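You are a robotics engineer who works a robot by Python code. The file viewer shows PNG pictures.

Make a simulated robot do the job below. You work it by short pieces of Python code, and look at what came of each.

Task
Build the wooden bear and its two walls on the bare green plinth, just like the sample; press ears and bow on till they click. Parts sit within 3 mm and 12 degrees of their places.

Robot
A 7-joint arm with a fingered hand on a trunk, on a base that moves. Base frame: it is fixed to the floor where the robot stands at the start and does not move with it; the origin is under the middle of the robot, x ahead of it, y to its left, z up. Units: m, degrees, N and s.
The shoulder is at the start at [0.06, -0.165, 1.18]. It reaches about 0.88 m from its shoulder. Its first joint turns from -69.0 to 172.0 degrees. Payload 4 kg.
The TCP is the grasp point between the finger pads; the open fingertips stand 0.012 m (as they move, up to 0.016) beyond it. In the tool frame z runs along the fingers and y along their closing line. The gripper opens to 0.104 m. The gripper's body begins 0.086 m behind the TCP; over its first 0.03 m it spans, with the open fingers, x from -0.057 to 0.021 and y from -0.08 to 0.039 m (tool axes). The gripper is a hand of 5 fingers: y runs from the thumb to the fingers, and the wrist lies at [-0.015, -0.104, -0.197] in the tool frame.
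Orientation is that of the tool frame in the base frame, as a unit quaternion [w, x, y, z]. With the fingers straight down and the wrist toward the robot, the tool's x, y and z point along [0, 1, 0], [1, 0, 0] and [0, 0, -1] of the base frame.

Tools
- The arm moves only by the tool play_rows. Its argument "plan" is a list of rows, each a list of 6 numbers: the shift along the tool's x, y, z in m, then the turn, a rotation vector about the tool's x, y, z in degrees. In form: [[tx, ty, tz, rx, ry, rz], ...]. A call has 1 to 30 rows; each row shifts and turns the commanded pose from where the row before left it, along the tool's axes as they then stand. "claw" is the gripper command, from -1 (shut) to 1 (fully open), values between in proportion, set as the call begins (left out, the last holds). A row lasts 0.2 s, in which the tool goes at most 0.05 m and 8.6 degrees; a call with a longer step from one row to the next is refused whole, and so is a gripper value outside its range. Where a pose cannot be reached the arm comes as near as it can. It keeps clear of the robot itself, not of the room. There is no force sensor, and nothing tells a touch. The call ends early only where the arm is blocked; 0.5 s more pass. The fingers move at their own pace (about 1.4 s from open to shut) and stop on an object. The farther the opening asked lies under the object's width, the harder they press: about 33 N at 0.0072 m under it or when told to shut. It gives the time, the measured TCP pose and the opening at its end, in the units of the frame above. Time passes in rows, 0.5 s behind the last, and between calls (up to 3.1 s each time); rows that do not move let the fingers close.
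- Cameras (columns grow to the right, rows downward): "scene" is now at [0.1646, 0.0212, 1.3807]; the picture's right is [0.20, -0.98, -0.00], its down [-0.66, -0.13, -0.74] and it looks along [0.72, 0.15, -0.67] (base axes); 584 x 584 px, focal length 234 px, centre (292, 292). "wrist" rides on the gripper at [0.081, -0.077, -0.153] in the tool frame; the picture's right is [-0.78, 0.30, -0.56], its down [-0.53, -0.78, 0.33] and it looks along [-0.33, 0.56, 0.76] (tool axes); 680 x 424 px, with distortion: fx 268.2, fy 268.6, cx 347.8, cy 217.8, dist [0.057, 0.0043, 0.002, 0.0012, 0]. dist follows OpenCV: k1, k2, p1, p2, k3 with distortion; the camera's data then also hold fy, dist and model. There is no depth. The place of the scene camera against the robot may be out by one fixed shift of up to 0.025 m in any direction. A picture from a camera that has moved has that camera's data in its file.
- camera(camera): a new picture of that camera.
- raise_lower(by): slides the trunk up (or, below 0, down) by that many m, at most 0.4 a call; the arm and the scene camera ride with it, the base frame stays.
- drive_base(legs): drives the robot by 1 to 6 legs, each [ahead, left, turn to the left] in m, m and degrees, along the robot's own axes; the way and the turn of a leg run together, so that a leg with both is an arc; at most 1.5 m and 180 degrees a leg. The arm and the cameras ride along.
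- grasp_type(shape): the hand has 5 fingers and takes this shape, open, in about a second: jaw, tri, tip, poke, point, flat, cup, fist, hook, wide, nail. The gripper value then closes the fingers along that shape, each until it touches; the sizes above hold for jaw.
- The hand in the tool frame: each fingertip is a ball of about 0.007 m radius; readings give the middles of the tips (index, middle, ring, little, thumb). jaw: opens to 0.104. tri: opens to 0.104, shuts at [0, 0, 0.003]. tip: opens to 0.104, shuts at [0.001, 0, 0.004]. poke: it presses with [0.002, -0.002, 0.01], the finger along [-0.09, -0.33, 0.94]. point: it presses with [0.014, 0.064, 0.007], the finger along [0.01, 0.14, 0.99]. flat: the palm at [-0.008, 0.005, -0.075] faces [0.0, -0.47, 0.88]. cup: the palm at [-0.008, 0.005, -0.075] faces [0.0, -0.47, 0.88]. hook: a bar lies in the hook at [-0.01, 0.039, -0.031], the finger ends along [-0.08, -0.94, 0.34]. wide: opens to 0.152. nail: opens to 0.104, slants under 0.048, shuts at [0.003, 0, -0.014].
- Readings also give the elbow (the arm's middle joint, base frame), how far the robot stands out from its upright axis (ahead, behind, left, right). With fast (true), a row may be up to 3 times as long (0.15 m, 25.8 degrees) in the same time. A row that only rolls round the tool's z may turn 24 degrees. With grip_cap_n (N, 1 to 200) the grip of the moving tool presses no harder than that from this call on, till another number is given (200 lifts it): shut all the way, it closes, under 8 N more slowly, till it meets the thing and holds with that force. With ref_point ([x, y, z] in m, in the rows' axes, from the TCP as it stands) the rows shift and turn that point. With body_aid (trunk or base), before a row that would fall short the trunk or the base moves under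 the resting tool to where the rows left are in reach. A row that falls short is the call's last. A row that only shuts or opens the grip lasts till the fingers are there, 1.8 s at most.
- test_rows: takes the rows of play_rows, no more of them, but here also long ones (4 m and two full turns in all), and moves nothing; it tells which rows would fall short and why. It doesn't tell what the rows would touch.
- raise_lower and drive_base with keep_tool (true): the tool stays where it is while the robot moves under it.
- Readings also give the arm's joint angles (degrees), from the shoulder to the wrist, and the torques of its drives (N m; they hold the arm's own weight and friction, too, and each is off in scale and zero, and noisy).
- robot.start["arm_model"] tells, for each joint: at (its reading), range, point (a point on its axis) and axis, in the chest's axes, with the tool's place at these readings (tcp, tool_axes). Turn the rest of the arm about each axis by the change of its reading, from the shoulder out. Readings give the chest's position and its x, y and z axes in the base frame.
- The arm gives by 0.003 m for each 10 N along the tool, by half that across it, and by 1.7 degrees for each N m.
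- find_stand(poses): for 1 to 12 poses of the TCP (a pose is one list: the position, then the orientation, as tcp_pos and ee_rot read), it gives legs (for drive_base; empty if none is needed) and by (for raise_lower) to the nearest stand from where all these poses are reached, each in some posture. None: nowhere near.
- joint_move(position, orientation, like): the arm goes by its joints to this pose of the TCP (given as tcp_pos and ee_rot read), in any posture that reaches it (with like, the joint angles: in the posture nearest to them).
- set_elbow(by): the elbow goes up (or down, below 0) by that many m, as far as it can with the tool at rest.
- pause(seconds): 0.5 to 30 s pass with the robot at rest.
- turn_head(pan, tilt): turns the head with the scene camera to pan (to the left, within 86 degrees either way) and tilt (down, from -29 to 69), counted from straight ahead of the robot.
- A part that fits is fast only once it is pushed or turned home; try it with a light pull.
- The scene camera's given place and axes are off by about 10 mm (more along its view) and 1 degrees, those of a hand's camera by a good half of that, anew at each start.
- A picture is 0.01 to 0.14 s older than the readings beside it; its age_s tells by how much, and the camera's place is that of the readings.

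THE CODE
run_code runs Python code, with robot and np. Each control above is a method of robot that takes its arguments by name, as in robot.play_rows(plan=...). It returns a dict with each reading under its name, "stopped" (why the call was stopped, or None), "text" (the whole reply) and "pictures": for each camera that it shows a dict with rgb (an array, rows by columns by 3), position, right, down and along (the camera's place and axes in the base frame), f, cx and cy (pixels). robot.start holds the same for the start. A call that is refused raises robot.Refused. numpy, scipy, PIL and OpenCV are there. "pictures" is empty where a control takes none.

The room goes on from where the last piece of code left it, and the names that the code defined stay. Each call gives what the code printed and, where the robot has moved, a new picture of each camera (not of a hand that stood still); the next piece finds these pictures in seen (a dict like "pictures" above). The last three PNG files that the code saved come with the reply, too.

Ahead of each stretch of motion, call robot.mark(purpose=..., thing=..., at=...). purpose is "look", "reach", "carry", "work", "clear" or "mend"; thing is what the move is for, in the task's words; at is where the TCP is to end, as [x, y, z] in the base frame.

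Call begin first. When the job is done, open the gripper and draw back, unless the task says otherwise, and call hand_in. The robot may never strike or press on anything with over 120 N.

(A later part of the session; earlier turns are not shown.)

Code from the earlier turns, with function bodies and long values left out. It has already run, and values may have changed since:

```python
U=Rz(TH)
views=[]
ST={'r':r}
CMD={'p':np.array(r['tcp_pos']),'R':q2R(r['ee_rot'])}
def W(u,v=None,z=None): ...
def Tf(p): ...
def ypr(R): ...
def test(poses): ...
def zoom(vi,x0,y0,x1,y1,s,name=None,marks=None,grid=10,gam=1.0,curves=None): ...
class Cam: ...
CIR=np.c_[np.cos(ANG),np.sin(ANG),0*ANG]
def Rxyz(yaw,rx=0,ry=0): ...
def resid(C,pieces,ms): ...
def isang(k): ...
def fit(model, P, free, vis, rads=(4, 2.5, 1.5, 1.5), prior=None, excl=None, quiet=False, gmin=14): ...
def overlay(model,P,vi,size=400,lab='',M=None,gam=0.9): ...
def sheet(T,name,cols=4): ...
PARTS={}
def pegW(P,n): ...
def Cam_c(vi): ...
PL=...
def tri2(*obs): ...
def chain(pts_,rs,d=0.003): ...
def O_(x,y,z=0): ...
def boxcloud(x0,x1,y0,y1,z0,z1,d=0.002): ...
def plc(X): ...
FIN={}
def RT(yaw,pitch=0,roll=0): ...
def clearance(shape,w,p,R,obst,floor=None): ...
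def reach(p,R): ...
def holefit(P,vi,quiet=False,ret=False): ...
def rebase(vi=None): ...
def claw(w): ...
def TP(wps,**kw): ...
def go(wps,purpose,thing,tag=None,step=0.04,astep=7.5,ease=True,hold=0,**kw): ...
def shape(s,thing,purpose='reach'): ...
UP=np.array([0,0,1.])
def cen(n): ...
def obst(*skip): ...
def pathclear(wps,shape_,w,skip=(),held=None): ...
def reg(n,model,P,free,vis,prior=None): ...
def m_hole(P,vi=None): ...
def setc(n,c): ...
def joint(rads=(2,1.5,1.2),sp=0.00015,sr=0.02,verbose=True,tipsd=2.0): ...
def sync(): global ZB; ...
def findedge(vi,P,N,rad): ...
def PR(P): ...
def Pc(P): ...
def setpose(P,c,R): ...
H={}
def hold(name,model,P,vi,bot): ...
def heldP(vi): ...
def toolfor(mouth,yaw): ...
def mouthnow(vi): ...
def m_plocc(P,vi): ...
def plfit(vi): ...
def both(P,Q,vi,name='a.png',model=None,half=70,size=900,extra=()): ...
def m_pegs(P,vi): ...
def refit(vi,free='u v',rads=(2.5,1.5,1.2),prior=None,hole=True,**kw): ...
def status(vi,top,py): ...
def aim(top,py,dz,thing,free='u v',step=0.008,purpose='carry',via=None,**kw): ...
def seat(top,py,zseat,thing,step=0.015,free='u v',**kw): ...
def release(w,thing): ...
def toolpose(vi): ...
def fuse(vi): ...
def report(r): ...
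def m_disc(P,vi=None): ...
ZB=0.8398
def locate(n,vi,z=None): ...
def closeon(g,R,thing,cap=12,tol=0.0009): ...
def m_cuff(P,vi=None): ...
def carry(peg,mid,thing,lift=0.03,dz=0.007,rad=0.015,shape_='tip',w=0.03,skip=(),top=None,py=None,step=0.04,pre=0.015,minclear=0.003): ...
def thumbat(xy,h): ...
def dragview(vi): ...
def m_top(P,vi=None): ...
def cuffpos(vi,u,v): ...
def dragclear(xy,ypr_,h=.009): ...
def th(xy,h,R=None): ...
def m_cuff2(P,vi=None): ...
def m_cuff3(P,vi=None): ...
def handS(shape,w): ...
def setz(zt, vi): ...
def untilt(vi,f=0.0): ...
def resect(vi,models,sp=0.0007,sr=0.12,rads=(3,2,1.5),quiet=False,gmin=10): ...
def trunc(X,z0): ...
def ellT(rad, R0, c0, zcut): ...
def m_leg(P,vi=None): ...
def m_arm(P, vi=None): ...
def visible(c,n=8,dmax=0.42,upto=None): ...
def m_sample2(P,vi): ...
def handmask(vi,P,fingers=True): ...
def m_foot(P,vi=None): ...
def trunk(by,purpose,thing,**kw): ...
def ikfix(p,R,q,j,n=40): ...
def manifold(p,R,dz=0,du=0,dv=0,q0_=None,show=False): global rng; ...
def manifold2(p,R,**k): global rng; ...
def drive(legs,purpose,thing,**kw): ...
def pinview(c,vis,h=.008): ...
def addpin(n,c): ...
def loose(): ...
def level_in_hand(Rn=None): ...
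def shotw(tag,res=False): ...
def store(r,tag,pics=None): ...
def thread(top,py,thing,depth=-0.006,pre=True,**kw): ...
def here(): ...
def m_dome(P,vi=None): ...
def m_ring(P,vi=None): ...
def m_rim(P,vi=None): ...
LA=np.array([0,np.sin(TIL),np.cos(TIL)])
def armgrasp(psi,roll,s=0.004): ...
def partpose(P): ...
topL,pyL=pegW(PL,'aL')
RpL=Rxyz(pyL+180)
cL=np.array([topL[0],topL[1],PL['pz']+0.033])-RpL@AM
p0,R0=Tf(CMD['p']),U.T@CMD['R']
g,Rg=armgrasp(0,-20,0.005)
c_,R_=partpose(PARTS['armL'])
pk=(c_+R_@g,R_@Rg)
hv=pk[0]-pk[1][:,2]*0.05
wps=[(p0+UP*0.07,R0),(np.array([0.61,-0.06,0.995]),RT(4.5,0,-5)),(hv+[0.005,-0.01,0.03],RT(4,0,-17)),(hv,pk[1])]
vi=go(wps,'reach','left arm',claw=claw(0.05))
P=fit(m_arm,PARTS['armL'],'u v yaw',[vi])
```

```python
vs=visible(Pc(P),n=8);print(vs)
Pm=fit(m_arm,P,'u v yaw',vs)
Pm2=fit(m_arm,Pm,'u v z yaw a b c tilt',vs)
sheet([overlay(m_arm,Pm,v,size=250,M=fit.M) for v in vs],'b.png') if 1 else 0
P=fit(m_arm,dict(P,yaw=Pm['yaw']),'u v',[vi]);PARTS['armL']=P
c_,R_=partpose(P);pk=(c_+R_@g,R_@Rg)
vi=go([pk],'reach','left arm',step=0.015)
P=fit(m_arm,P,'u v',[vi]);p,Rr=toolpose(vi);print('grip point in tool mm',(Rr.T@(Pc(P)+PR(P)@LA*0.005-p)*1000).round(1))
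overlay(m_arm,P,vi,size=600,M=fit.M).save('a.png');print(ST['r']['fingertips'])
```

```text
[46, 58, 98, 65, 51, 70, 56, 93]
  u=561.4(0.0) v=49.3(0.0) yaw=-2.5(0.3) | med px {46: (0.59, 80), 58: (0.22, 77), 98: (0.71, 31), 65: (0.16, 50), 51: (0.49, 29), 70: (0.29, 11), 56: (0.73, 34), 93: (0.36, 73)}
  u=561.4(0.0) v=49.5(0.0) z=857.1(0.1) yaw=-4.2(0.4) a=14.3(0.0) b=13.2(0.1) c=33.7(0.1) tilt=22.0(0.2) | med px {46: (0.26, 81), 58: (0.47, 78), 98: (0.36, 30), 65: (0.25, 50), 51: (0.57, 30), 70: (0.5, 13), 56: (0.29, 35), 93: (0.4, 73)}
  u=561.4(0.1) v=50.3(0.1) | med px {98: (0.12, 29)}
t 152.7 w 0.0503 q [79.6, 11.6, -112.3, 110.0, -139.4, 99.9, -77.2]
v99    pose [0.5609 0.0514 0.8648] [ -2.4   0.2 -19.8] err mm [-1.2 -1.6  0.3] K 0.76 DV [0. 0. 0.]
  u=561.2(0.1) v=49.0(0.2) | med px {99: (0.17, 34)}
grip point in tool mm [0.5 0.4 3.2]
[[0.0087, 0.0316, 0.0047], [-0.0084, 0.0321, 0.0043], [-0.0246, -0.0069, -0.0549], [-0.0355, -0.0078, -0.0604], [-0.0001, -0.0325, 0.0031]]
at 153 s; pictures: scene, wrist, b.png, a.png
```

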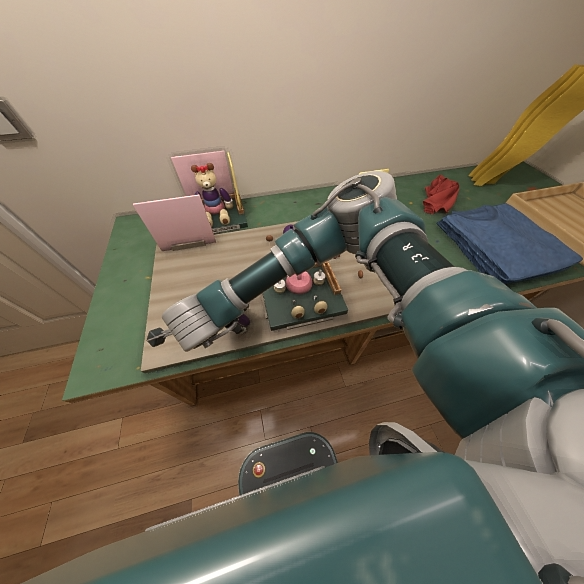

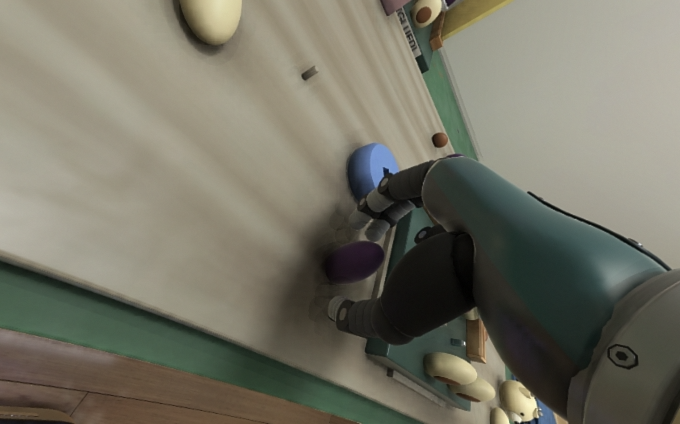

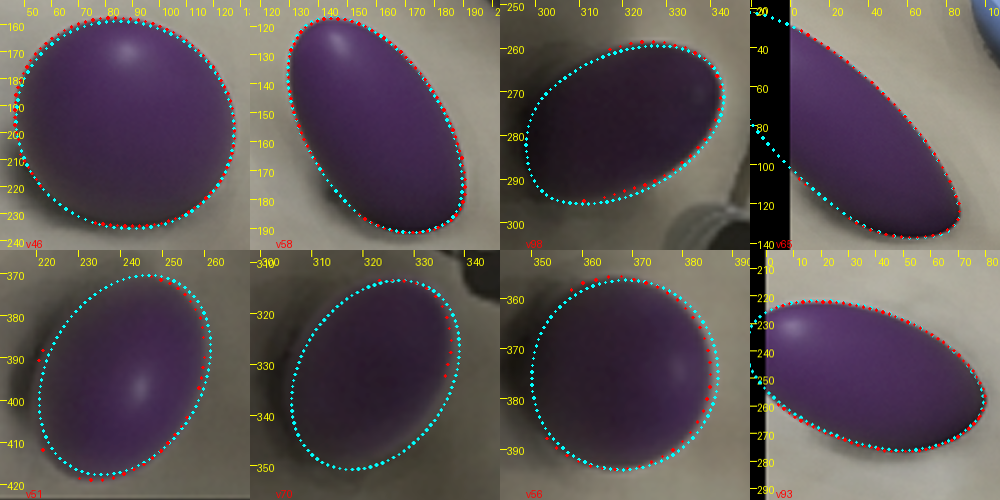

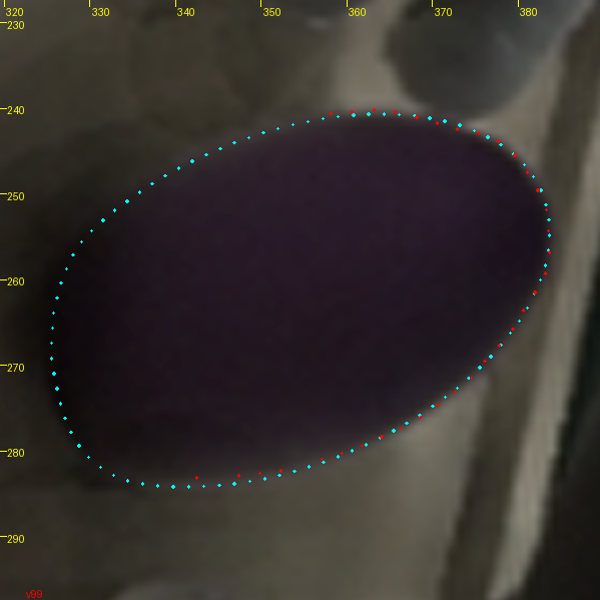

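```python
def mvfit(model,P,free,vs,sig=0.0008,prior=None,rads=(2.5,1.5,1.2),**kw):
    def mm(Q,vi): return model(dict(Q,u=Q['u']+Q[f'du{vi}'],v=Q['v']+Q[f'dv{vi}'],z=Q['z']+Q[f'dz{vi}']),vi)
    ks=[f'{a}{v}' for v in vs for a in('du','dv','dz')];Q=dict(P,**{k:0. for k in ks})
    Q=fit(mm,Q,free.split()+ks,vs,rads=rads,prior=dict({k:sig for k in ks},**(prior or {})),quiet=True,**kw)
    print({k:round(Q[k],1) if isang(k) else round(Q[k]*1000,1) for k in free.split()},{v:[round(Q[f'{a}{v}']*1000,1) for a in('du','dv','dz')] for v in vs})
    print('   res',{v:(round(float(np.median(np.abs(r_))),2),len(r_)) for v in vs for r_ in [resid(Cam(v),mm(Q,v),fit.M[v])] if len(r_)})
    mvfit.mm=mm;mvfit.Q=Q
    return {k:v for k,v in Q.items() if k not in ks}
Pa=mvfit(m_arm,P,'u v z yaw a b c tilt',vs+[99,94,95])
Pb=mvfit(m_arm,P,'u v z yaw',vs+[99,94,95])
```

```text
{'u': 561.6, 'v': 49.5, 'z': 856.0, 'yaw': -0.3, 'a': 14.3, 'b': 13.5, 'c': 35.1, 'tilt': 20.1} {46: [0.2, 0.1, 0.4], 58: [0.3, -0.4, 0.0], 98: [0.4, 0.0, 0.0], 65: [-0.3, 0.1, 1.1], 51: [-1.0, 0.3, 0.2], 70: [-0.4, 0.8, -0.4], 56: [-0.3, 0.4, -0.4], 93: [-0.4, -0.1, 0.1], 99: [-0.1, -0.8, 0.5], 94: [0.9, -0.3, -0.5], 95: [0.9, -0.1, -0.9]}
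   res {46: (0.07, 80), 58: (0.07, 77), 98: (0.06, 29), 65: (0.09, 51), 51: (0.05, 38), 70: (0.11, 15), 56: (0.05, 34), 93: (0.06, 72), 99: (0.14, 33), 94: (0.08, 71), 95: (0.07, 62)}
{'u': 560.9, 'v': 49.2, 'z': 858.8, 'yaw': -0.3} {46: [0.3, 0.4, 0.2], 58: [-0.3, -0.6, -0.3], 98: [0.0, 2.1, -0.8], 65: [-0.7, -0.8, 0.6], 51: [-0.3, 2.0, 0.4], 70: [-0.5, 2.3, -0.5], 56: [0.0, 3.0, -0.1], 93: [0.0, -1.0, 1.0], 99: [0.0, 0.6, -1.2], 94: [1.3, -1.1, 0.5], 95: [1.3, -0.9, -0.1]}
   res {46: (0.06, 80), 58: (0.08, 78), 98: (0.07, 30), 65: (0.12, 50), 51: (0.04, 37), 70: (0.07, 13), 56: (0.04, 34), 93: (0.11, 72), 99: (0.15, 34), 94: (0.08, 71), 95: (0.12, 62)}
at 153 s; pictures: none, as the robot has not moved
```

```python
for n in('armL','armR'): PARTS[n].update(a=.0143,b=.0135,c=.0351,zb=.0165,z=0.856,tilt=20.1)
PARTS['armL'].update(u=Pa['u'],v=Pa['v'],yaw=-0.3)
vi=closeon(Tf(CMD['p']),U.T@CMD['R'],'left arm',cap=8)
P=fit(m_arm,PARTS['armL'],'u v',[vi],gmin=8);hold('armL',m_arm,P,vi,[0,-0.0055,-0.0165]);vg=vi
overlay(m_arm,P,vi,size=500,M=fit.M).save('a.png')
p0,R0=Tf(CMD['p']),U.T@CMD['R']
vi=go([(p0+UP*0.032,R0)],'carry','left arm',step=0.009,ease=False)
P=refit(vi,'u v z rx ry',hole=False,prior={'z':0.001},gmin=8)
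overlay(m_arm,P,vi,size=500,M=fit.M).save('b.png')
print(ST['r']['fingertips'],ST['r']['width'])
```

```text
corr mm 0.0
t 154.5 w 0.0233 q [79.6, 11.5, -112.3, 110.1, -139.4, 99.9, -77.2]
[0.009, 0.0163, 0.0036] [-0.0098, 0.0162, 0.0025] [-0.0001, -0.0202, 0.0028]
v100    pose [0.5607 0.0517 0.8649] [ -2.3   0.2 -19.8] err mm [-0.4 -0.1  0.2] K 0 DV [0. 0. 0.]
  u=560.8(0.2) v=47.2(0.2) | med px {100: (0.18, 32)}
   in hand: origin [-1.2  0.3  9.9] mouth [-0.8  0.4 27.3]
t 155.8 w 0.0229 q [82.7, 12.2, -109.7, 112.7, -136.0, 102.0, -78.2]
v101    pose [0.5618 0.0523 0.8963] [ -2.3   0.1 -19.8] err mm [ 0.6  0.5 -0.5] K 0.55 DV [0. 0. 0.]
  u=560.9(0.6) v=50.3(0.9) z=888.4(0.9) rx=0.4(0.7) ry=-0.6(0.5) | med px {101: (0.11, 52)}
   slip mm [-0.98  2.49  1.02] deg [np.float64(0.4), np.float64(-0.7), np.float64(0.0)]
   in hand: origin [ 0.8 -0.8  8.1] mouth [ 1.3 -0.5 25.5]
[[0.009, 0.0163, 0.0036], [-0.0076, 0.0166, 0.0029], [-0.0251, -0.0048, -0.0647], [-0.0369, -0.0065, -0.07], [-0.0001, -0.0202, 0.0028]] 0.0229
at 156 s; pictures: scene, wrist, a.png, b.png
```

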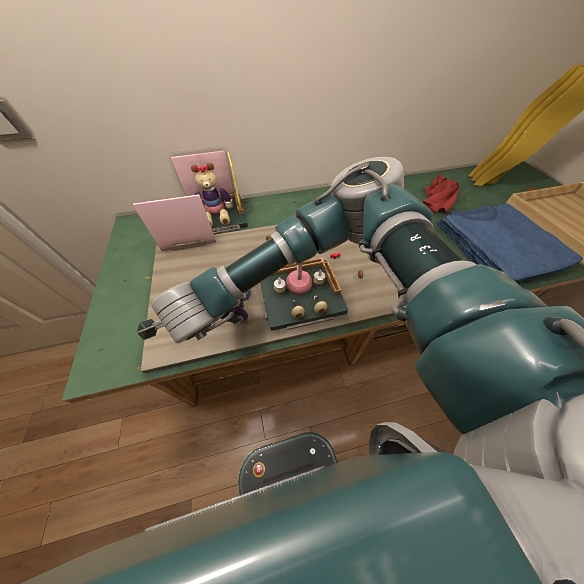

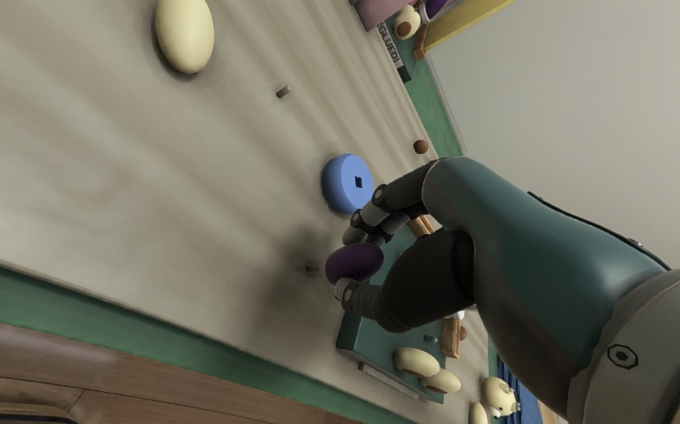

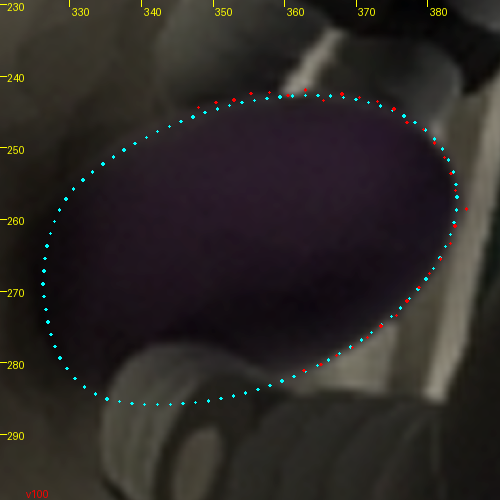

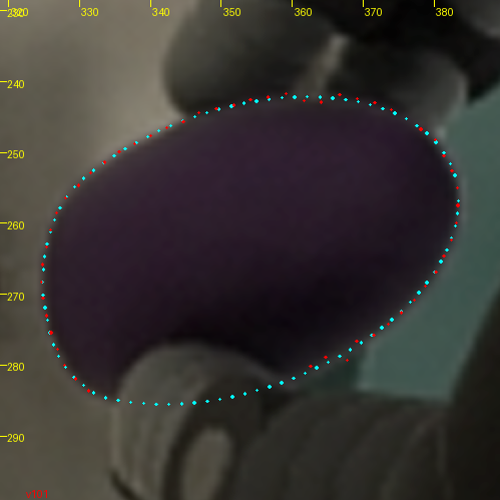

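```python
setz(0.0089,vi)
c=Pc(PARTS['armL'])+Rxyz(-0.3)@[0,-0.0055,0];c[2]=ZB;print(c)
X=np.r_[CIR[::4]*.003+c,CIR[::4]*.003+c+UP*0.014]
q=Cam(vi)(c+UP*.007)[0]
zoom(vi,q[0]-20,q[1]-15,q[0]+20,q[1]+15,20,'a.png',marks=[(Cam(vi)(X),'cyan')],gam=0.55)
c2=Pc(PARTS['footL']);c2[2]=ZB
X=np.r_[CIR[::4]*.003+c2,CIR[::4]*.003+c2+UP*0.014]
q=Cam(vi)(c2+UP*.007)[0]
zoom(vi,q[0]-20,q[1]-15,q[0]+20,q[1]+15,20,'b.png',marks=[(Cam(vi)(X),'cyan')],gam=0.7)
```

```text
in hand [ 0.3 -0.4  8.9]
[0.5616 0.044  0.8398]
at 156 s; pictures: a.png, b.png
```

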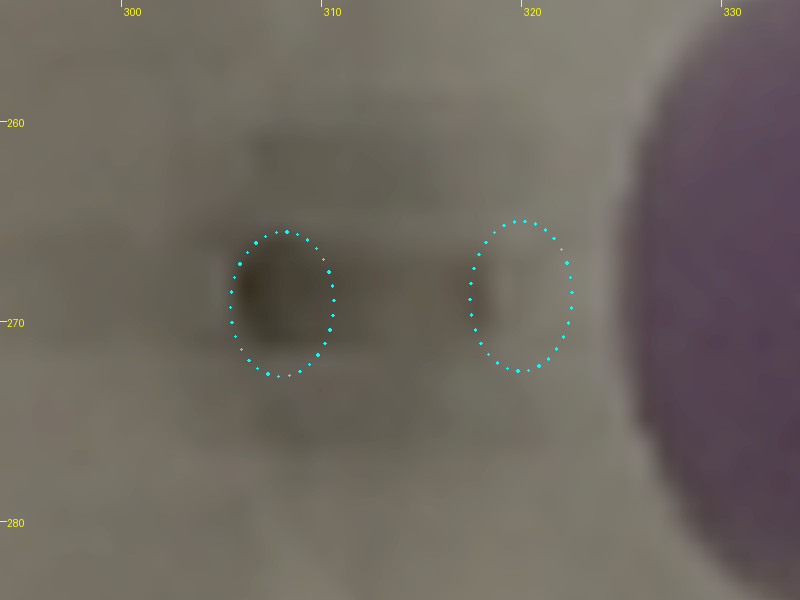

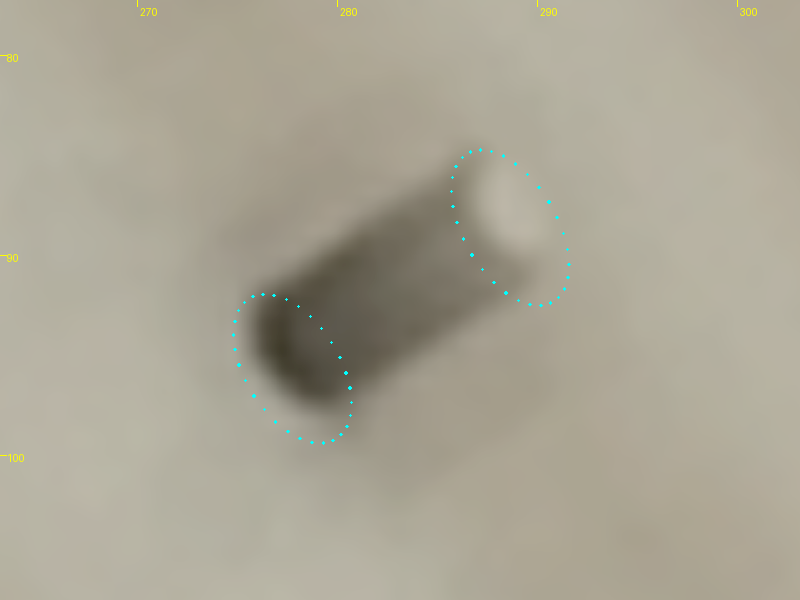

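```python
addpin('armL',c);H['bot']=np.array([0,-0.0052,-0.0165])
top,py=topL,pyL+180
ph,Rh=toolfor(top+UP*0.012,py);p0,R0=Tf(CMD['p']),U.T@CMD['R'];print(ph,ypr(U@Rh),ypr(U@R0))
tot=(ypr(U@Rh)[0]-ypr(U@R0)[0])%360-360;print(tot)
wps=[]
for f,k,z in [(0.1,0.2,0.935),(0.35,0.48,0.962),(0.68,0.76,0.972),(0.95,0.96,0.968)]:
    m=p0*(1-f)+ph*f;m[2]=z;wps.append((m,Rxyz(tot*k)@R0))
wps.append((ph,Rh))
def heldcloud(n=40):
    X=H['model'](setpose(H['P'],H['c'],H['R']))[0][1];X=X[::max(1,len(X)//200)];return np.c_[X,np.zeros(len(X))]
assert pathclear(wps,'tri',0.024,['armL'],held=heldcloud())>0.005
print(len(TP(wps)))
vi=go(wps,'carry','left arm',astep=8.0)
P=refit(vi,'u v rx ry',hole=False,gmin=8);status(vi,top,py)
both(P,PL,vi,half=80)
```

```text
[ 0.6221 -0.0729  0.9538] [177.2989  -0.4765 -20.2056] [ -2.37     0.1106 -19.8193]
-180.33111065157507
clearance (np.float64(0.012), 'aL', array([ 0.622, -0.073,  0.954]))
26
t 161.2 w 0.0211 q [85.3, 36.0, -97.5, 75.9, -53.4, 95.4, 35.2]
v102    pose [ 0.622 -0.073  0.953] [177.1  -0.1 -20.2] err mm [-0.  -0.  -0.8] K 1.0 DV [-0.2 -0.4 -0.2]
  u=623.0(0.1) v=-70.7(0.1) rx=-0.4(0.2) ry=-0.1(0.3) | med px {102: (0.08, 52)}
   slip mm [ 0.38 -0.5   0.  ] deg [np.float64(-0.4), np.float64(-0.4), np.float64(0.0)]
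   in hand: origin [ 0.8 -0.8  8.7] mouth [ 1.7 -0.6 26. ]
>> mouth-target mm [ 0.34 -0.64 11.2 ] tilt -0.4 -0.1 yaw err -0.2
at 161 s; pictures: scene, wrist, a.png
```

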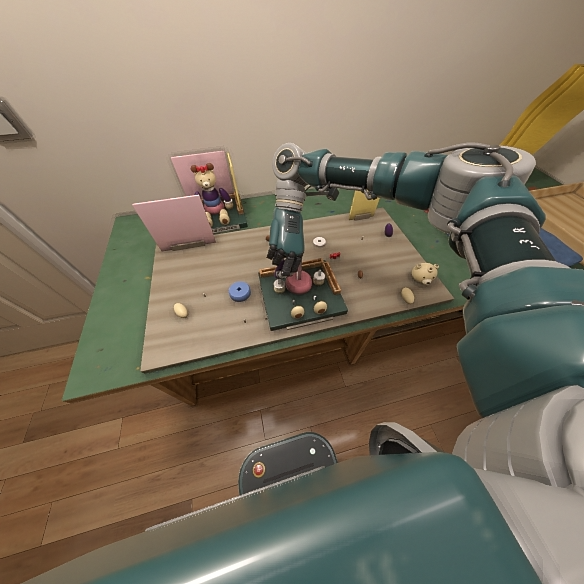

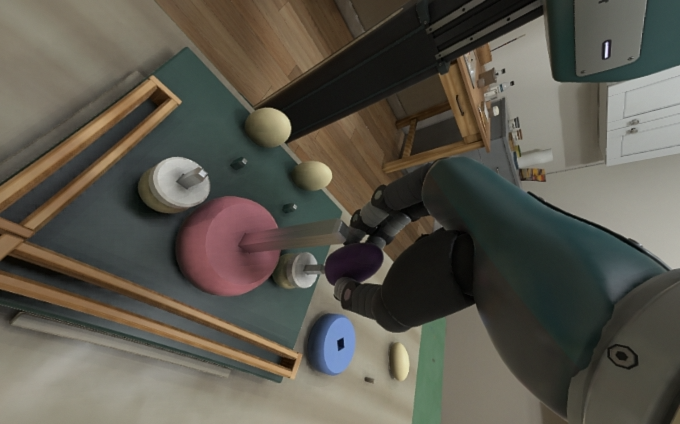

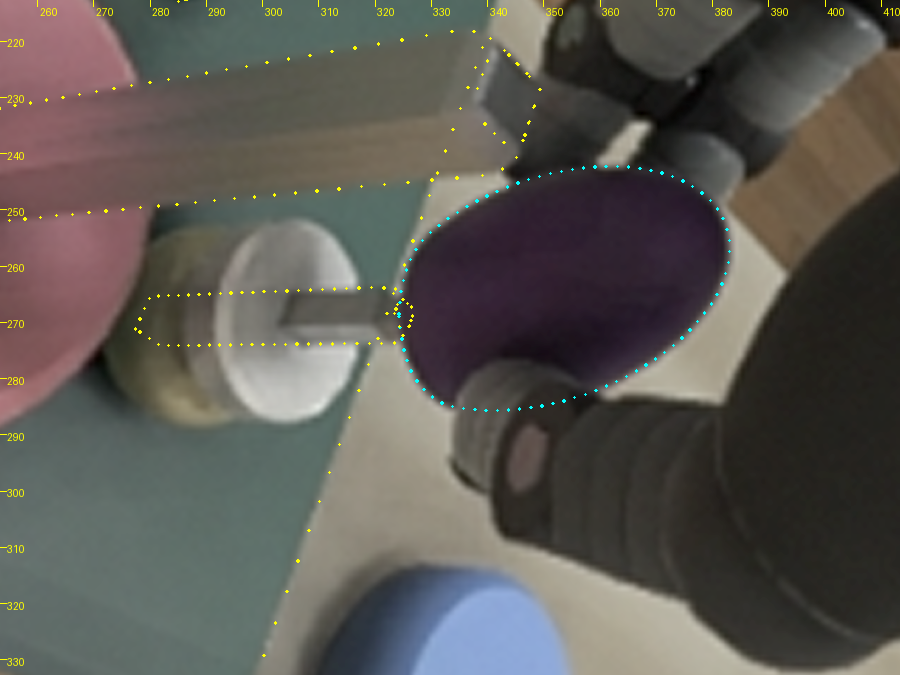

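```python
vi,e=aim(top,py,0.003,'left arm',free='u v rx ry',hole=False,gmin=8)
if np.hypot(*e[:2])<0.0009:
    vi,e,ok=thread(top,py,'left arm',depth=-0.006,pre=False,free='u v rx ry',hole=False,gmin=8)
both(heldP(vi),PL,vi,half=60)
print(ST['r']['fingertips'],ST['r']['width'])
```

```text
t 162.0 w 0.0216 q [84.4, 36.1, -97.6, 75.8, -53.8, 94.4, 34.5]
v103    pose [ 0.6218 -0.0725  0.944 ] [177.   -0.4 -20.6] err mm [ 0.  -0.1 -0.8] K 0.52 DV [-0.9 -0.   0.1]
  u=622.7(0.1) v=-70.0(0.1) rx=-0.8(0.2) ry=-1.6(0.3) | med px {103: (0.13, 54)}
   slip mm [-0.12  0.22  0.  ] deg [np.float64(-0.8), np.float64(-1.2), np.float64(0.0)]
   in hand: origin [ 0.6 -0.7  8.8] mouth [ 1.8 -0.9 26.1]
>> mouth-target mm [ 0.49 -0.06  2.2 ] tilt -0.8 -1.6 yaw err -0.3
t 162.9 w 0.0212 q [83.3, 35.2, -97.6, 73.7, -53.2, 95.4, 32.9]
v104    pose [ 0.6213 -0.0723  0.9364] [177.5   1.  -21.3] err mm [-0.8  0.5  0.6] K 0.39 DV [-0.1  0.1 -0.6]
  u=622.1(0.1) v=-70.0(0.1) rx=0.3(0.2) ry=-0.4(0.3) | med px {104: (0.1, 51)}
   slip mm [ 0.18 -0.29  0.  ] deg [np.float64(0.4), np.float64(-0.2), np.float64(0.0)]
   in hand: origin [ 0.9 -0.9  8.7] mouth [ 1.9 -1.1 26. ]
>> mouth-target mm [-0.5   0.29 -5.33] tilt 0.3 -0.4 yaw err 0.2
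entered [17.79, 0.24, 5.95, 0.52, 0.79, 0.44, 0.0]
[[0.009, 0.0163, 0.0036], [-0.0072, 0.0148, 0.0044], [-0.0265, -0.0052, -0.0651], [-0.0369, -0.0065, -0.07], [-0.0002, -0.0202, 0.0032]] 0.0212
at 163 s; pictures: scene, wrist, a.png
```

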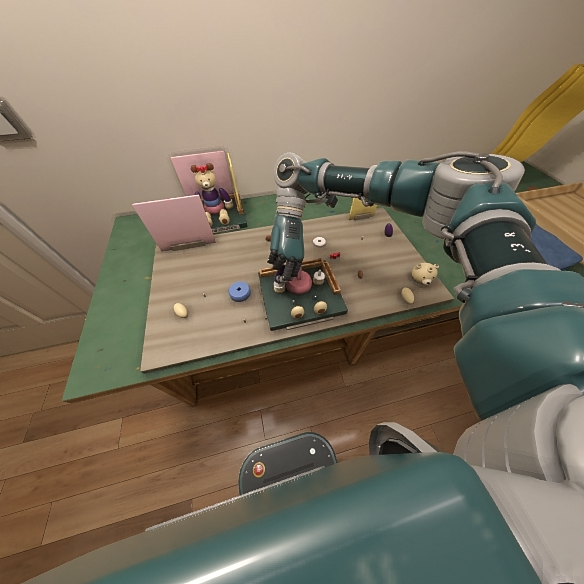

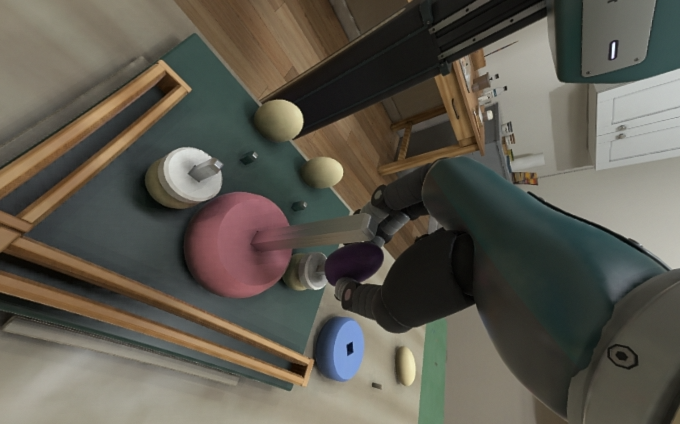

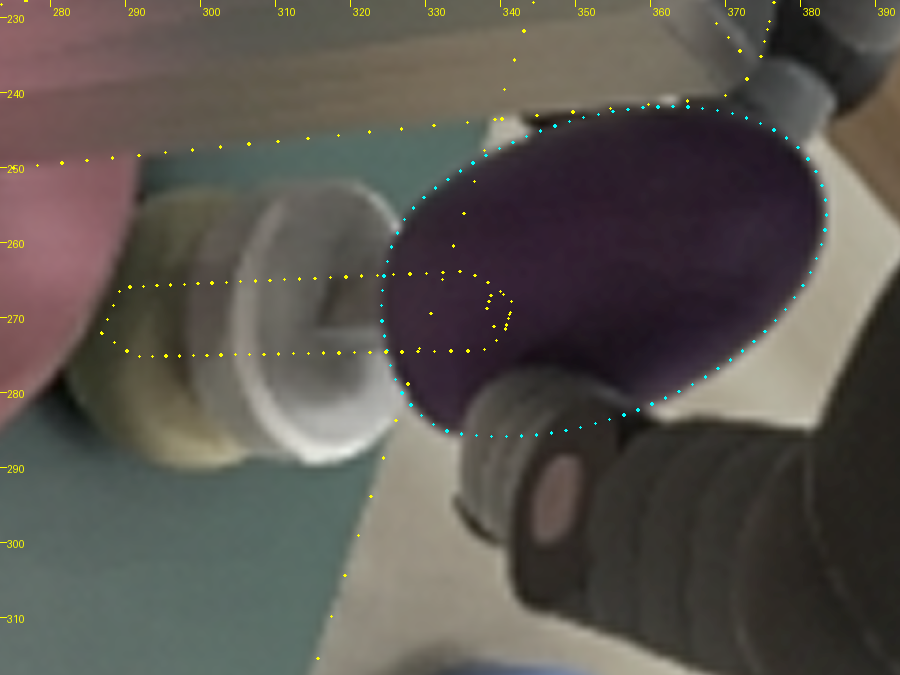

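```python
p0,R0=Tf(CMD['p']),U.T@CMD['R']
vi=go([(p0-UP*0.0148,R0)],'carry','left arm',step=0.006,ease=False)
P=refit(vi,'u v rx ry',hole=False,gmin=8);e=status(vi,top,py)
if e[2]<-0.018:
    vi=release(0.045,'left arm')
    Pp=dict(PARTS['armL'],u=top[0]+(Rxyz(py)@[0,.0052,0])[0],v=top[1]+(Rxyz(py)@[0,.0052,0])[1],z=PL['pz']+0.033+0.0165,yaw=py)
    Pf=fit(m_arm,Pp,'u v z',[vi],gmin=8,prior={'v':0.0005});print('seat err',((Pc(Pf)-Pc(Pp))*1000).round(1))
    both(Pp,PL,vi,model=m_arm,half=60)
```

```text
t 164.0 w 0.0213 q [82.0, 35.0, -97.9, 73.0, -54.0, 94.5, 31.8]
v105    pose [ 0.6212 -0.0727  0.9227] [177.6   1.  -21.3] err mm [-0.6 -0.1  1.5] K 0.34 DV [-0.2 -0.7 -0.4]
  u=624.3(0.1) v=-73.0(0.1) rx=-4.0(0.3) ry=-3.6(0.3) | med px {105: (0.19, 54)}
   slip mm [ 2.32 -2.59  0.  ] deg [np.float64(-4.3), np.float64(-3.2), np.float64(0.0)]
   in hand: origin [ 3.2 -3.3  7.8] mouth [ 5.4 -4.5 24.9]
>> mouth-target mm [  2.64  -3.94 -19.34] tilt -4.0 -3.6 yaw err 0.3
t 165.8 w 0.045 q [81.9, 34.9, -97.9, 72.9, -54.0, 94.5, 31.8]
v106    pose [ 0.6205 -0.0731  0.9218] [177.6   1.1 -21.2] err mm [-1.1 -0.4  0.1] K 0 DV [-0.4 -0.3 -0.2]
  u=623.5(0.2) v=-71.2(0.3) z=912.4(0.2) | med px {106: (0.23, 66)}
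seat err [ 0.8 -1.   1.3]
at 166 s; pictures: scene, wrist, a.png
```

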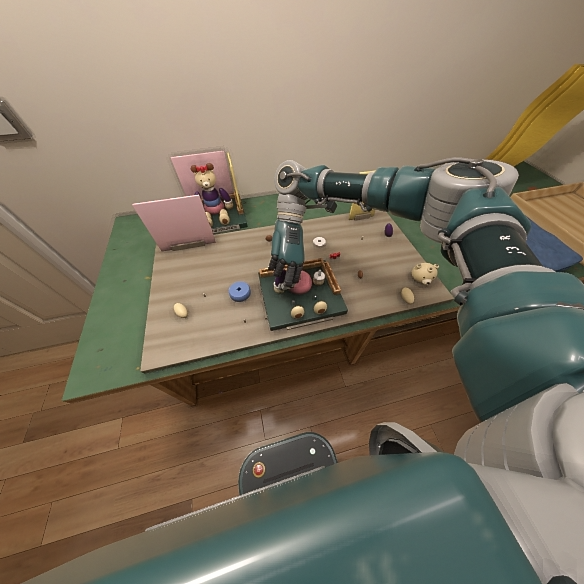

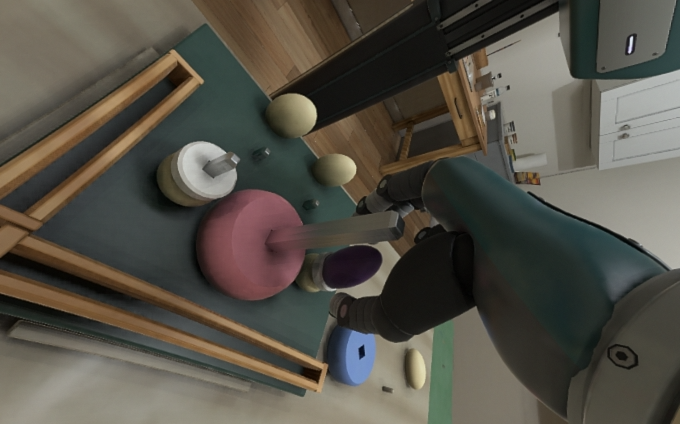

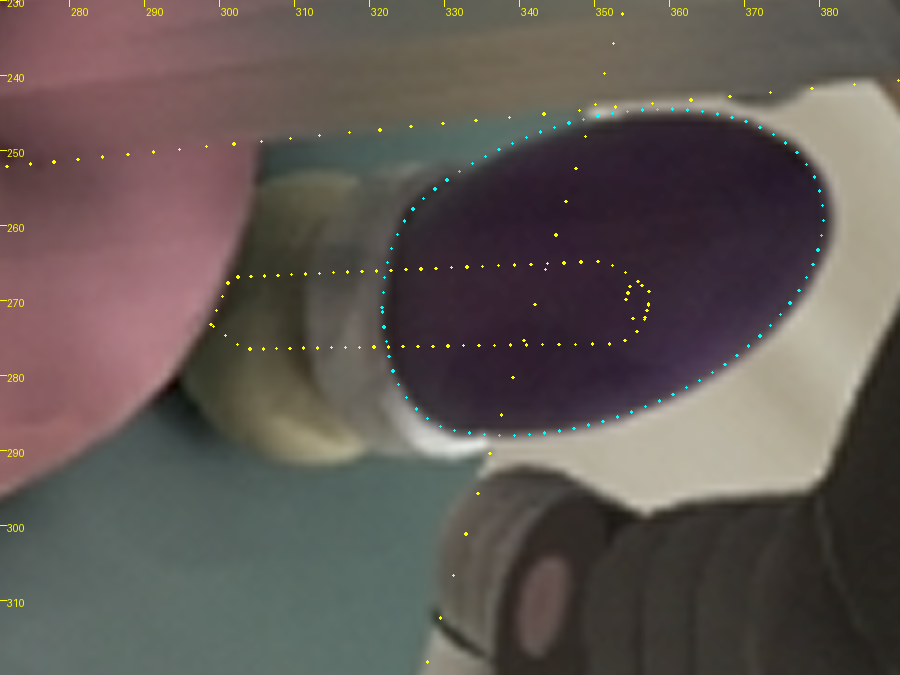

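```python
FIN['armL']=m_arm(Pp)[0][1][::4]
Pb=dict(PARTS['blue'])
vs=visible(Pc(Pb),n=8);print(vs)
Pb2=mvfit(m_dome,Pb,'u v z yaw r c zc h',vs,prior={'h':0.0005,'z':0.0005})
sheet([overlay(mvfit.mm,mvfit.Q,v,size=250,M=fit.M) for v in vs],'b.png')
top,py=pegW(PL,'post')
plinthcloud=boxcloud(-0.113,0.07,-0.104,0.105,-0.022,0)@Rxyz(PL['pyaw']).T+[PL['pu'],PL['pv'],PL['pz']]
for yw in (-20,-10,0,10,20,30):
    R=RT(yw);p=top-UP*0.067;R2=RT(yw+34.3-90);p2=np.array([Pb['u'],Pb['v'],0.853])
    print(yw,clearance('tri',0.075,p,R,obst('post','blue')),manifold(p,R)[0],'| pick',clearance('tri',0.075,p2,R2,dict(obst('blue'),pl=plinthcloud)),manifold(p2,R2)[0])
```

```text
[76, 49, 46, 96, 71, 53, 99, 51]
{'u': 654.6, 'v': 45.1, 'z': 864.1, 'yaw': 34.8, 'r': 30.7, 'c': 26.0, 'zc': 12.5, 'h': 23.0} {76: [0.8, -0.2, -0.0], 49: [0.7, -0.4, 0.4], 46: [0.7, -0.6, -0.6], 96: [0.1, -0.7, -0.0], 71: [-0.4, 0.5, -0.1], 53: [-0.4, 0.4, -0.1], 99: [-0.5, 0.1, 1.0], 51: [-1.7, 1.0, 2.5]}
   res {76: (0.12, 235), 49: (0.06, 201), 46: (0.06, 205), 96: (0.08, 215), 71: (0.07, 142), 53: (0.05, 124), 99: (0.06, 145), 51: (0.12, 135)}
-20 (np.float64(0.018446825070139117), 'pink') 24.7 | pick (np.float64(0.007136124071641365), 'pl') 22.2
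-10 (np.float64(0.018434232141714108), 'pink') 22.7 | pick (np.float64(0.008344274248643702), 'pl') 23.6
0 (np.float64(0.018436660499825654), 'pink') 22.0 | pick (np.float64(0.010898110934111159), 'pl') 25.1
10 (np.float64(0.018446825070139113), 'pink') 24.0 | pick (np.float64(0.014761399193423817), 'pl') 28.1
20 (np.float64(0.018434232141714153), 'pink') 26.5 | pick (np.float64(0.019783212162426553), 'pl') 29.3
30 (np.float64(0.018436660499825647), 'pink') 28.8 | pick (np.float64(0.023587685547762027), 'slotB') 29.8
at 166 s; pictures: b.png
```

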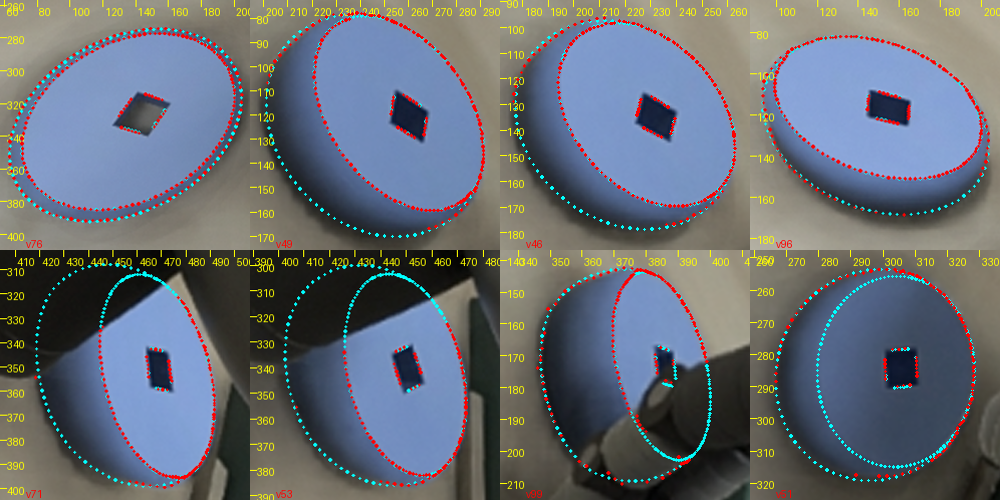

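```python
PARTS['blue'].update(u=Pb2['u'],v=Pb2['v'],yaw=34.6,r=0.0307,c=0.026,zc=0.0123)
p0,R0=Tf(CMD['p']),U.T@CMD['R'];Rb=RT(-45);cb=Pc(PARTS['blue'])
hv=np.array([cb[0],cb[1],0.895])
y0=ypr(U@R0)[0]-360
wps=[(p0+[0,0.004,0.04],R0),(np.array([0.63,-0.03,0.975]),RT(y0+40,0,-14)),(np.array([0.648,0.02,0.95]),RT(y0+90,0,-6)),(hv,Rb)]
assert pathclear(wps,'tri',0.08)>0.004
vi=go(wps,'reach','blue ring',claw=claw(0.078),astep=8)
P=fit(m_ring,PARTS['blue'],'u v yaw',[vi])
overlay(m_ring,P,vi,size=500,M=fit.M).save('a.png')
```

```text
clearance (np.float64(0.017), 'post', array([ 0.621, -0.072,  0.927]))
t 170.5 w 0.0792 q [92.9, 8.3, -119.0, 93.2, -115.9, 87.5, -42.8]
v107    pose [0.6539 0.045  0.8941] [-45.   -0.2  -0.5] err mm [-0.8 -0.  -0.9] K 0.99 DV [0. 0. 0.]
  u=654.5(0.1) v=44.6(0.1) yaw=34.4(1.5) | med px {107: (0.11, 141)}
at 170 s; pictures: scene, wrist, a.png
```

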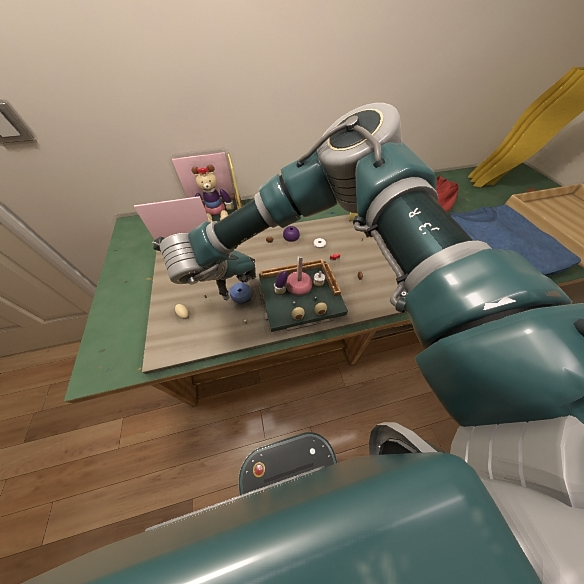

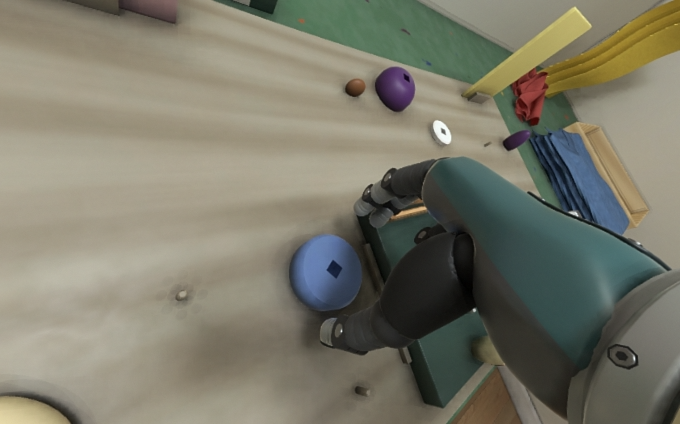

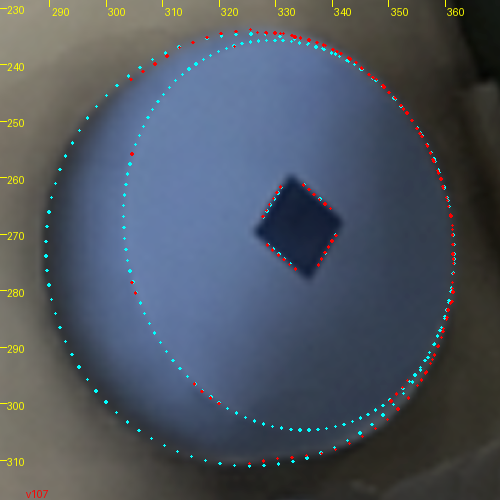

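```python
def pickring(n,P,R,z,thing,cap=8,lift=0.02,model=m_ring):
    c=Pc(P);g=np.array([c[0],c[1],z])-R@np.array([-0.0002,0.0,0])
    vi=go([(g,R)],'reach',thing,step=0.014)
    P=fit(model,P,'u v yaw',[vi],rads=(2.5,1.5,1.2));p,Rr=toolpose(vi);e=Rr.T@(Pc(P)-p);print('part in tool',(e*1000).round(1))
    if abs(e[0])>0.002 or abs(e[1])>0.003: return vi,P,False
    vi=closeon(Tf(CMD['p']),U.T@CMD['R'],thing,cap=cap)
    P=fit(model,P,'u v yaw',[vi],rads=(2.5,1.5,1.2));hold(n,model,P,vi,[0,0,-P['h']])
    overlay(model,P,vi,size=500,M=fit.M).save('a.png')
    p0,R0=Tf(CMD['p']),U.T@CMD['R']
    vi=go([(p0+UP*lift,R0)],'carry',thing,step=0.008,ease=False)
    P=refit(vi,'u v z rx ry yaw',hole=False,prior={'z':0.0007})
    overlay(model,P,vi,size=500,M=fit.M).save('b.png');print(ST['r']['fingertips'],ST['r']['width'])
    return vi,P,True
vi,P,ok=pickring('blue',P,Rb,0.8540,'blue ring')
```

```text
t 171.6 w 0.0792 q [86.4, 8.1, -118.7, 89.7, -122.0, 86.7, -42.4]
v108    pose [0.6555 0.0445 0.8539] [-45.1   0.    0.2] err mm [ 0.9 -0.2 -0.1] K 0.64 DV [0. 0. 0.]
  u=654.9(0.1) v=44.2(0.1) yaw=34.1(1.6) | med px {108: (0.1, 89)}
part in tool [-0.6 -0.2 -9.9]
   corr mm 0.0
t 173.1 w 0.0533 q [86.3, 8.0, -118.7, 89.7, -122.0, 86.8, -42.2]
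[0.009, 0.0342, 0.0039] [-0.0071, 0.0329, 0.0043] [-0.0001, -0.0358, 0.0036]
v109    pose [0.6545 0.0451 0.8531] [-45.1   0.    0.2] err mm [-0.7  0.6 -0.9] K 0 DV [0. 0. 0.]
  u=653.6(0.1) v=46.4(0.1) yaw=34.5(1.6) | med px {109: (0.08, 89)}
   in hand: origin [  0.2  -1.6 -10.7] mouth [ 0.1 -1.6 13.3]
t 174.1 w 0.0522 q [88.5, 8.9, -117.5, 91.4, -120.5, 88.0, -42.9]
v110    pose [0.6573 0.0444 0.8747] [-45.1   0.1   0.3] err mm [ 2.1 -0.2  0.8] K 0.46 DV [0. 0. 0.]
  u=656.3(0.1) v=45.9(0.5) z=885.2(0.6) rx=-0.9(0.4) ry=0.6(0.6) yaw=33.7(1.5) | med px {110: (0.08, 89)}
   slip mm [-0.04  0.25 -0.26] deg [np.float64(-0.9), np.float64(0.7), np.float64(-0.7)]
   in hand: origin [  0.4  -1.8 -10.5] mouth [-0.2 -1.7 13.5]
[[0.0093, 0.0323, 0.004], [-0.0085, 0.0312, 0.0045], [-0.0246, -0.0064, -0.0635], [-0.0371, -0.0062, -0.0689], [-0.0001, -0.0358, 0.0036]] 0.0522
at 174 s; pictures: scene, wrist, a.png, b.png
```

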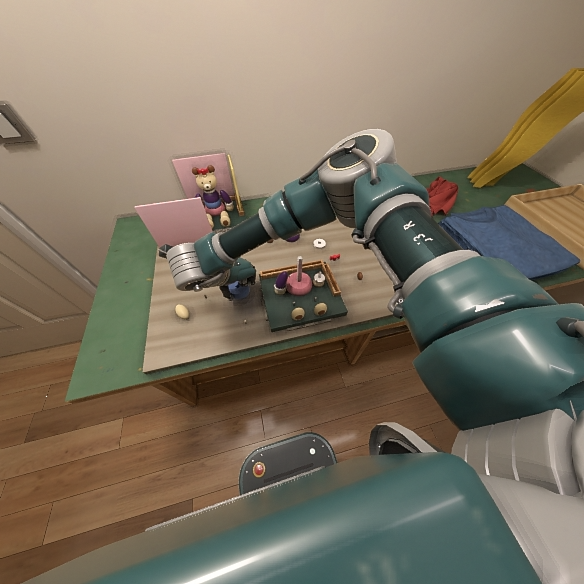

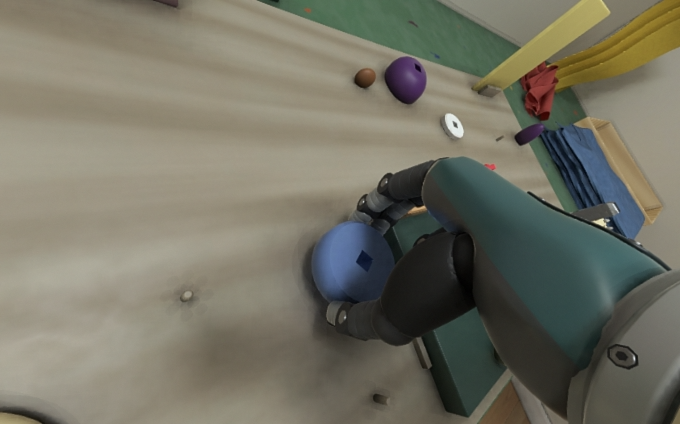

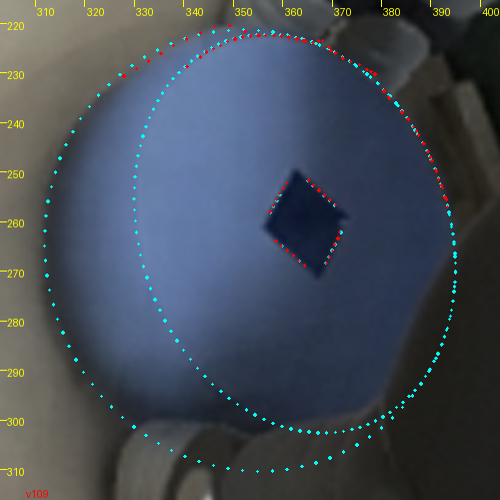

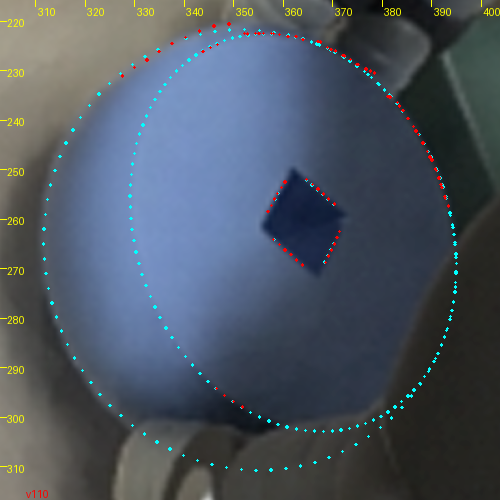

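```python
level_in_hand();H['c']=np.array([0.0002,-0.0017,-0.0103])
top,py=pegW(PL,'post');py+=90
vi,top,py=carry('post',[(0.652,0.02,0.975),(0.638,-0.07,1.015)],'blue ring',lift=0.03,dz=0.008,rad=0.031,shape_='tri',w=0.053,step=0.035,top=top,py=py)
P=refit(vi,'u v yaw',hole=False);print(holefit(P,vi))
status(vi,top,py)
both(P,PL,vi,half=100)
print(ST['r']['fingertips'],ST['r']['width'])
```

```text
hover [ 0.6319 -0.1211  1.0005] [10.5407 -0.      0.0001]
clearance (np.float64(0.0223), 'post', array([ 0.632, -0.121,  1.   ]))
t 176.9 w 0.0522 q [111.2, 57.3, -121.9, 123.3, -124.3, 54.0, -110.4]
v111    pose [ 0.6321 -0.121   0.9988] [10.8 -0.2 -0.1] err mm [ 0.2  0.  -1.7] K 0.98 DV [-0.  -0.1 -0.2]
  u=630.6(0.0) v=-121.0(0.1) yaw=90.5(1.5) | med px {111: (0.12, 111)}
   slip mm [0.19 0.13 0.  ] deg [np.float64(0.0), np.float64(0.0), np.float64(0.9)]
   in hand: origin [  0.3  -1.5 -10.3] mouth [ 0.3 -1.5 13.7]
  hole v111: du=-0.07 dv=-0.07 yaw=90.9(0.2) size=10.80 blur=0.48 rms=6.3 n=820
(np.float64(90.8565353065981), np.float64(0.23734503839443094), array([ 0.6306, -0.1211,  1.0091]))
>> mouth-target mm [0.39 0.11 6.32] tilt -0.2 0.2 yaw err 1.2
[[0.0093, 0.0323, 0.004], [-0.0085, 0.0312, 0.0045], [-0.0248, -0.0047, -0.0649], [-0.0374, -0.0051, -0.0713], [-0.0001, -0.0358, 0.0036]] 0.0522
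at 177 s; pictures: scene, wrist, a.png
```

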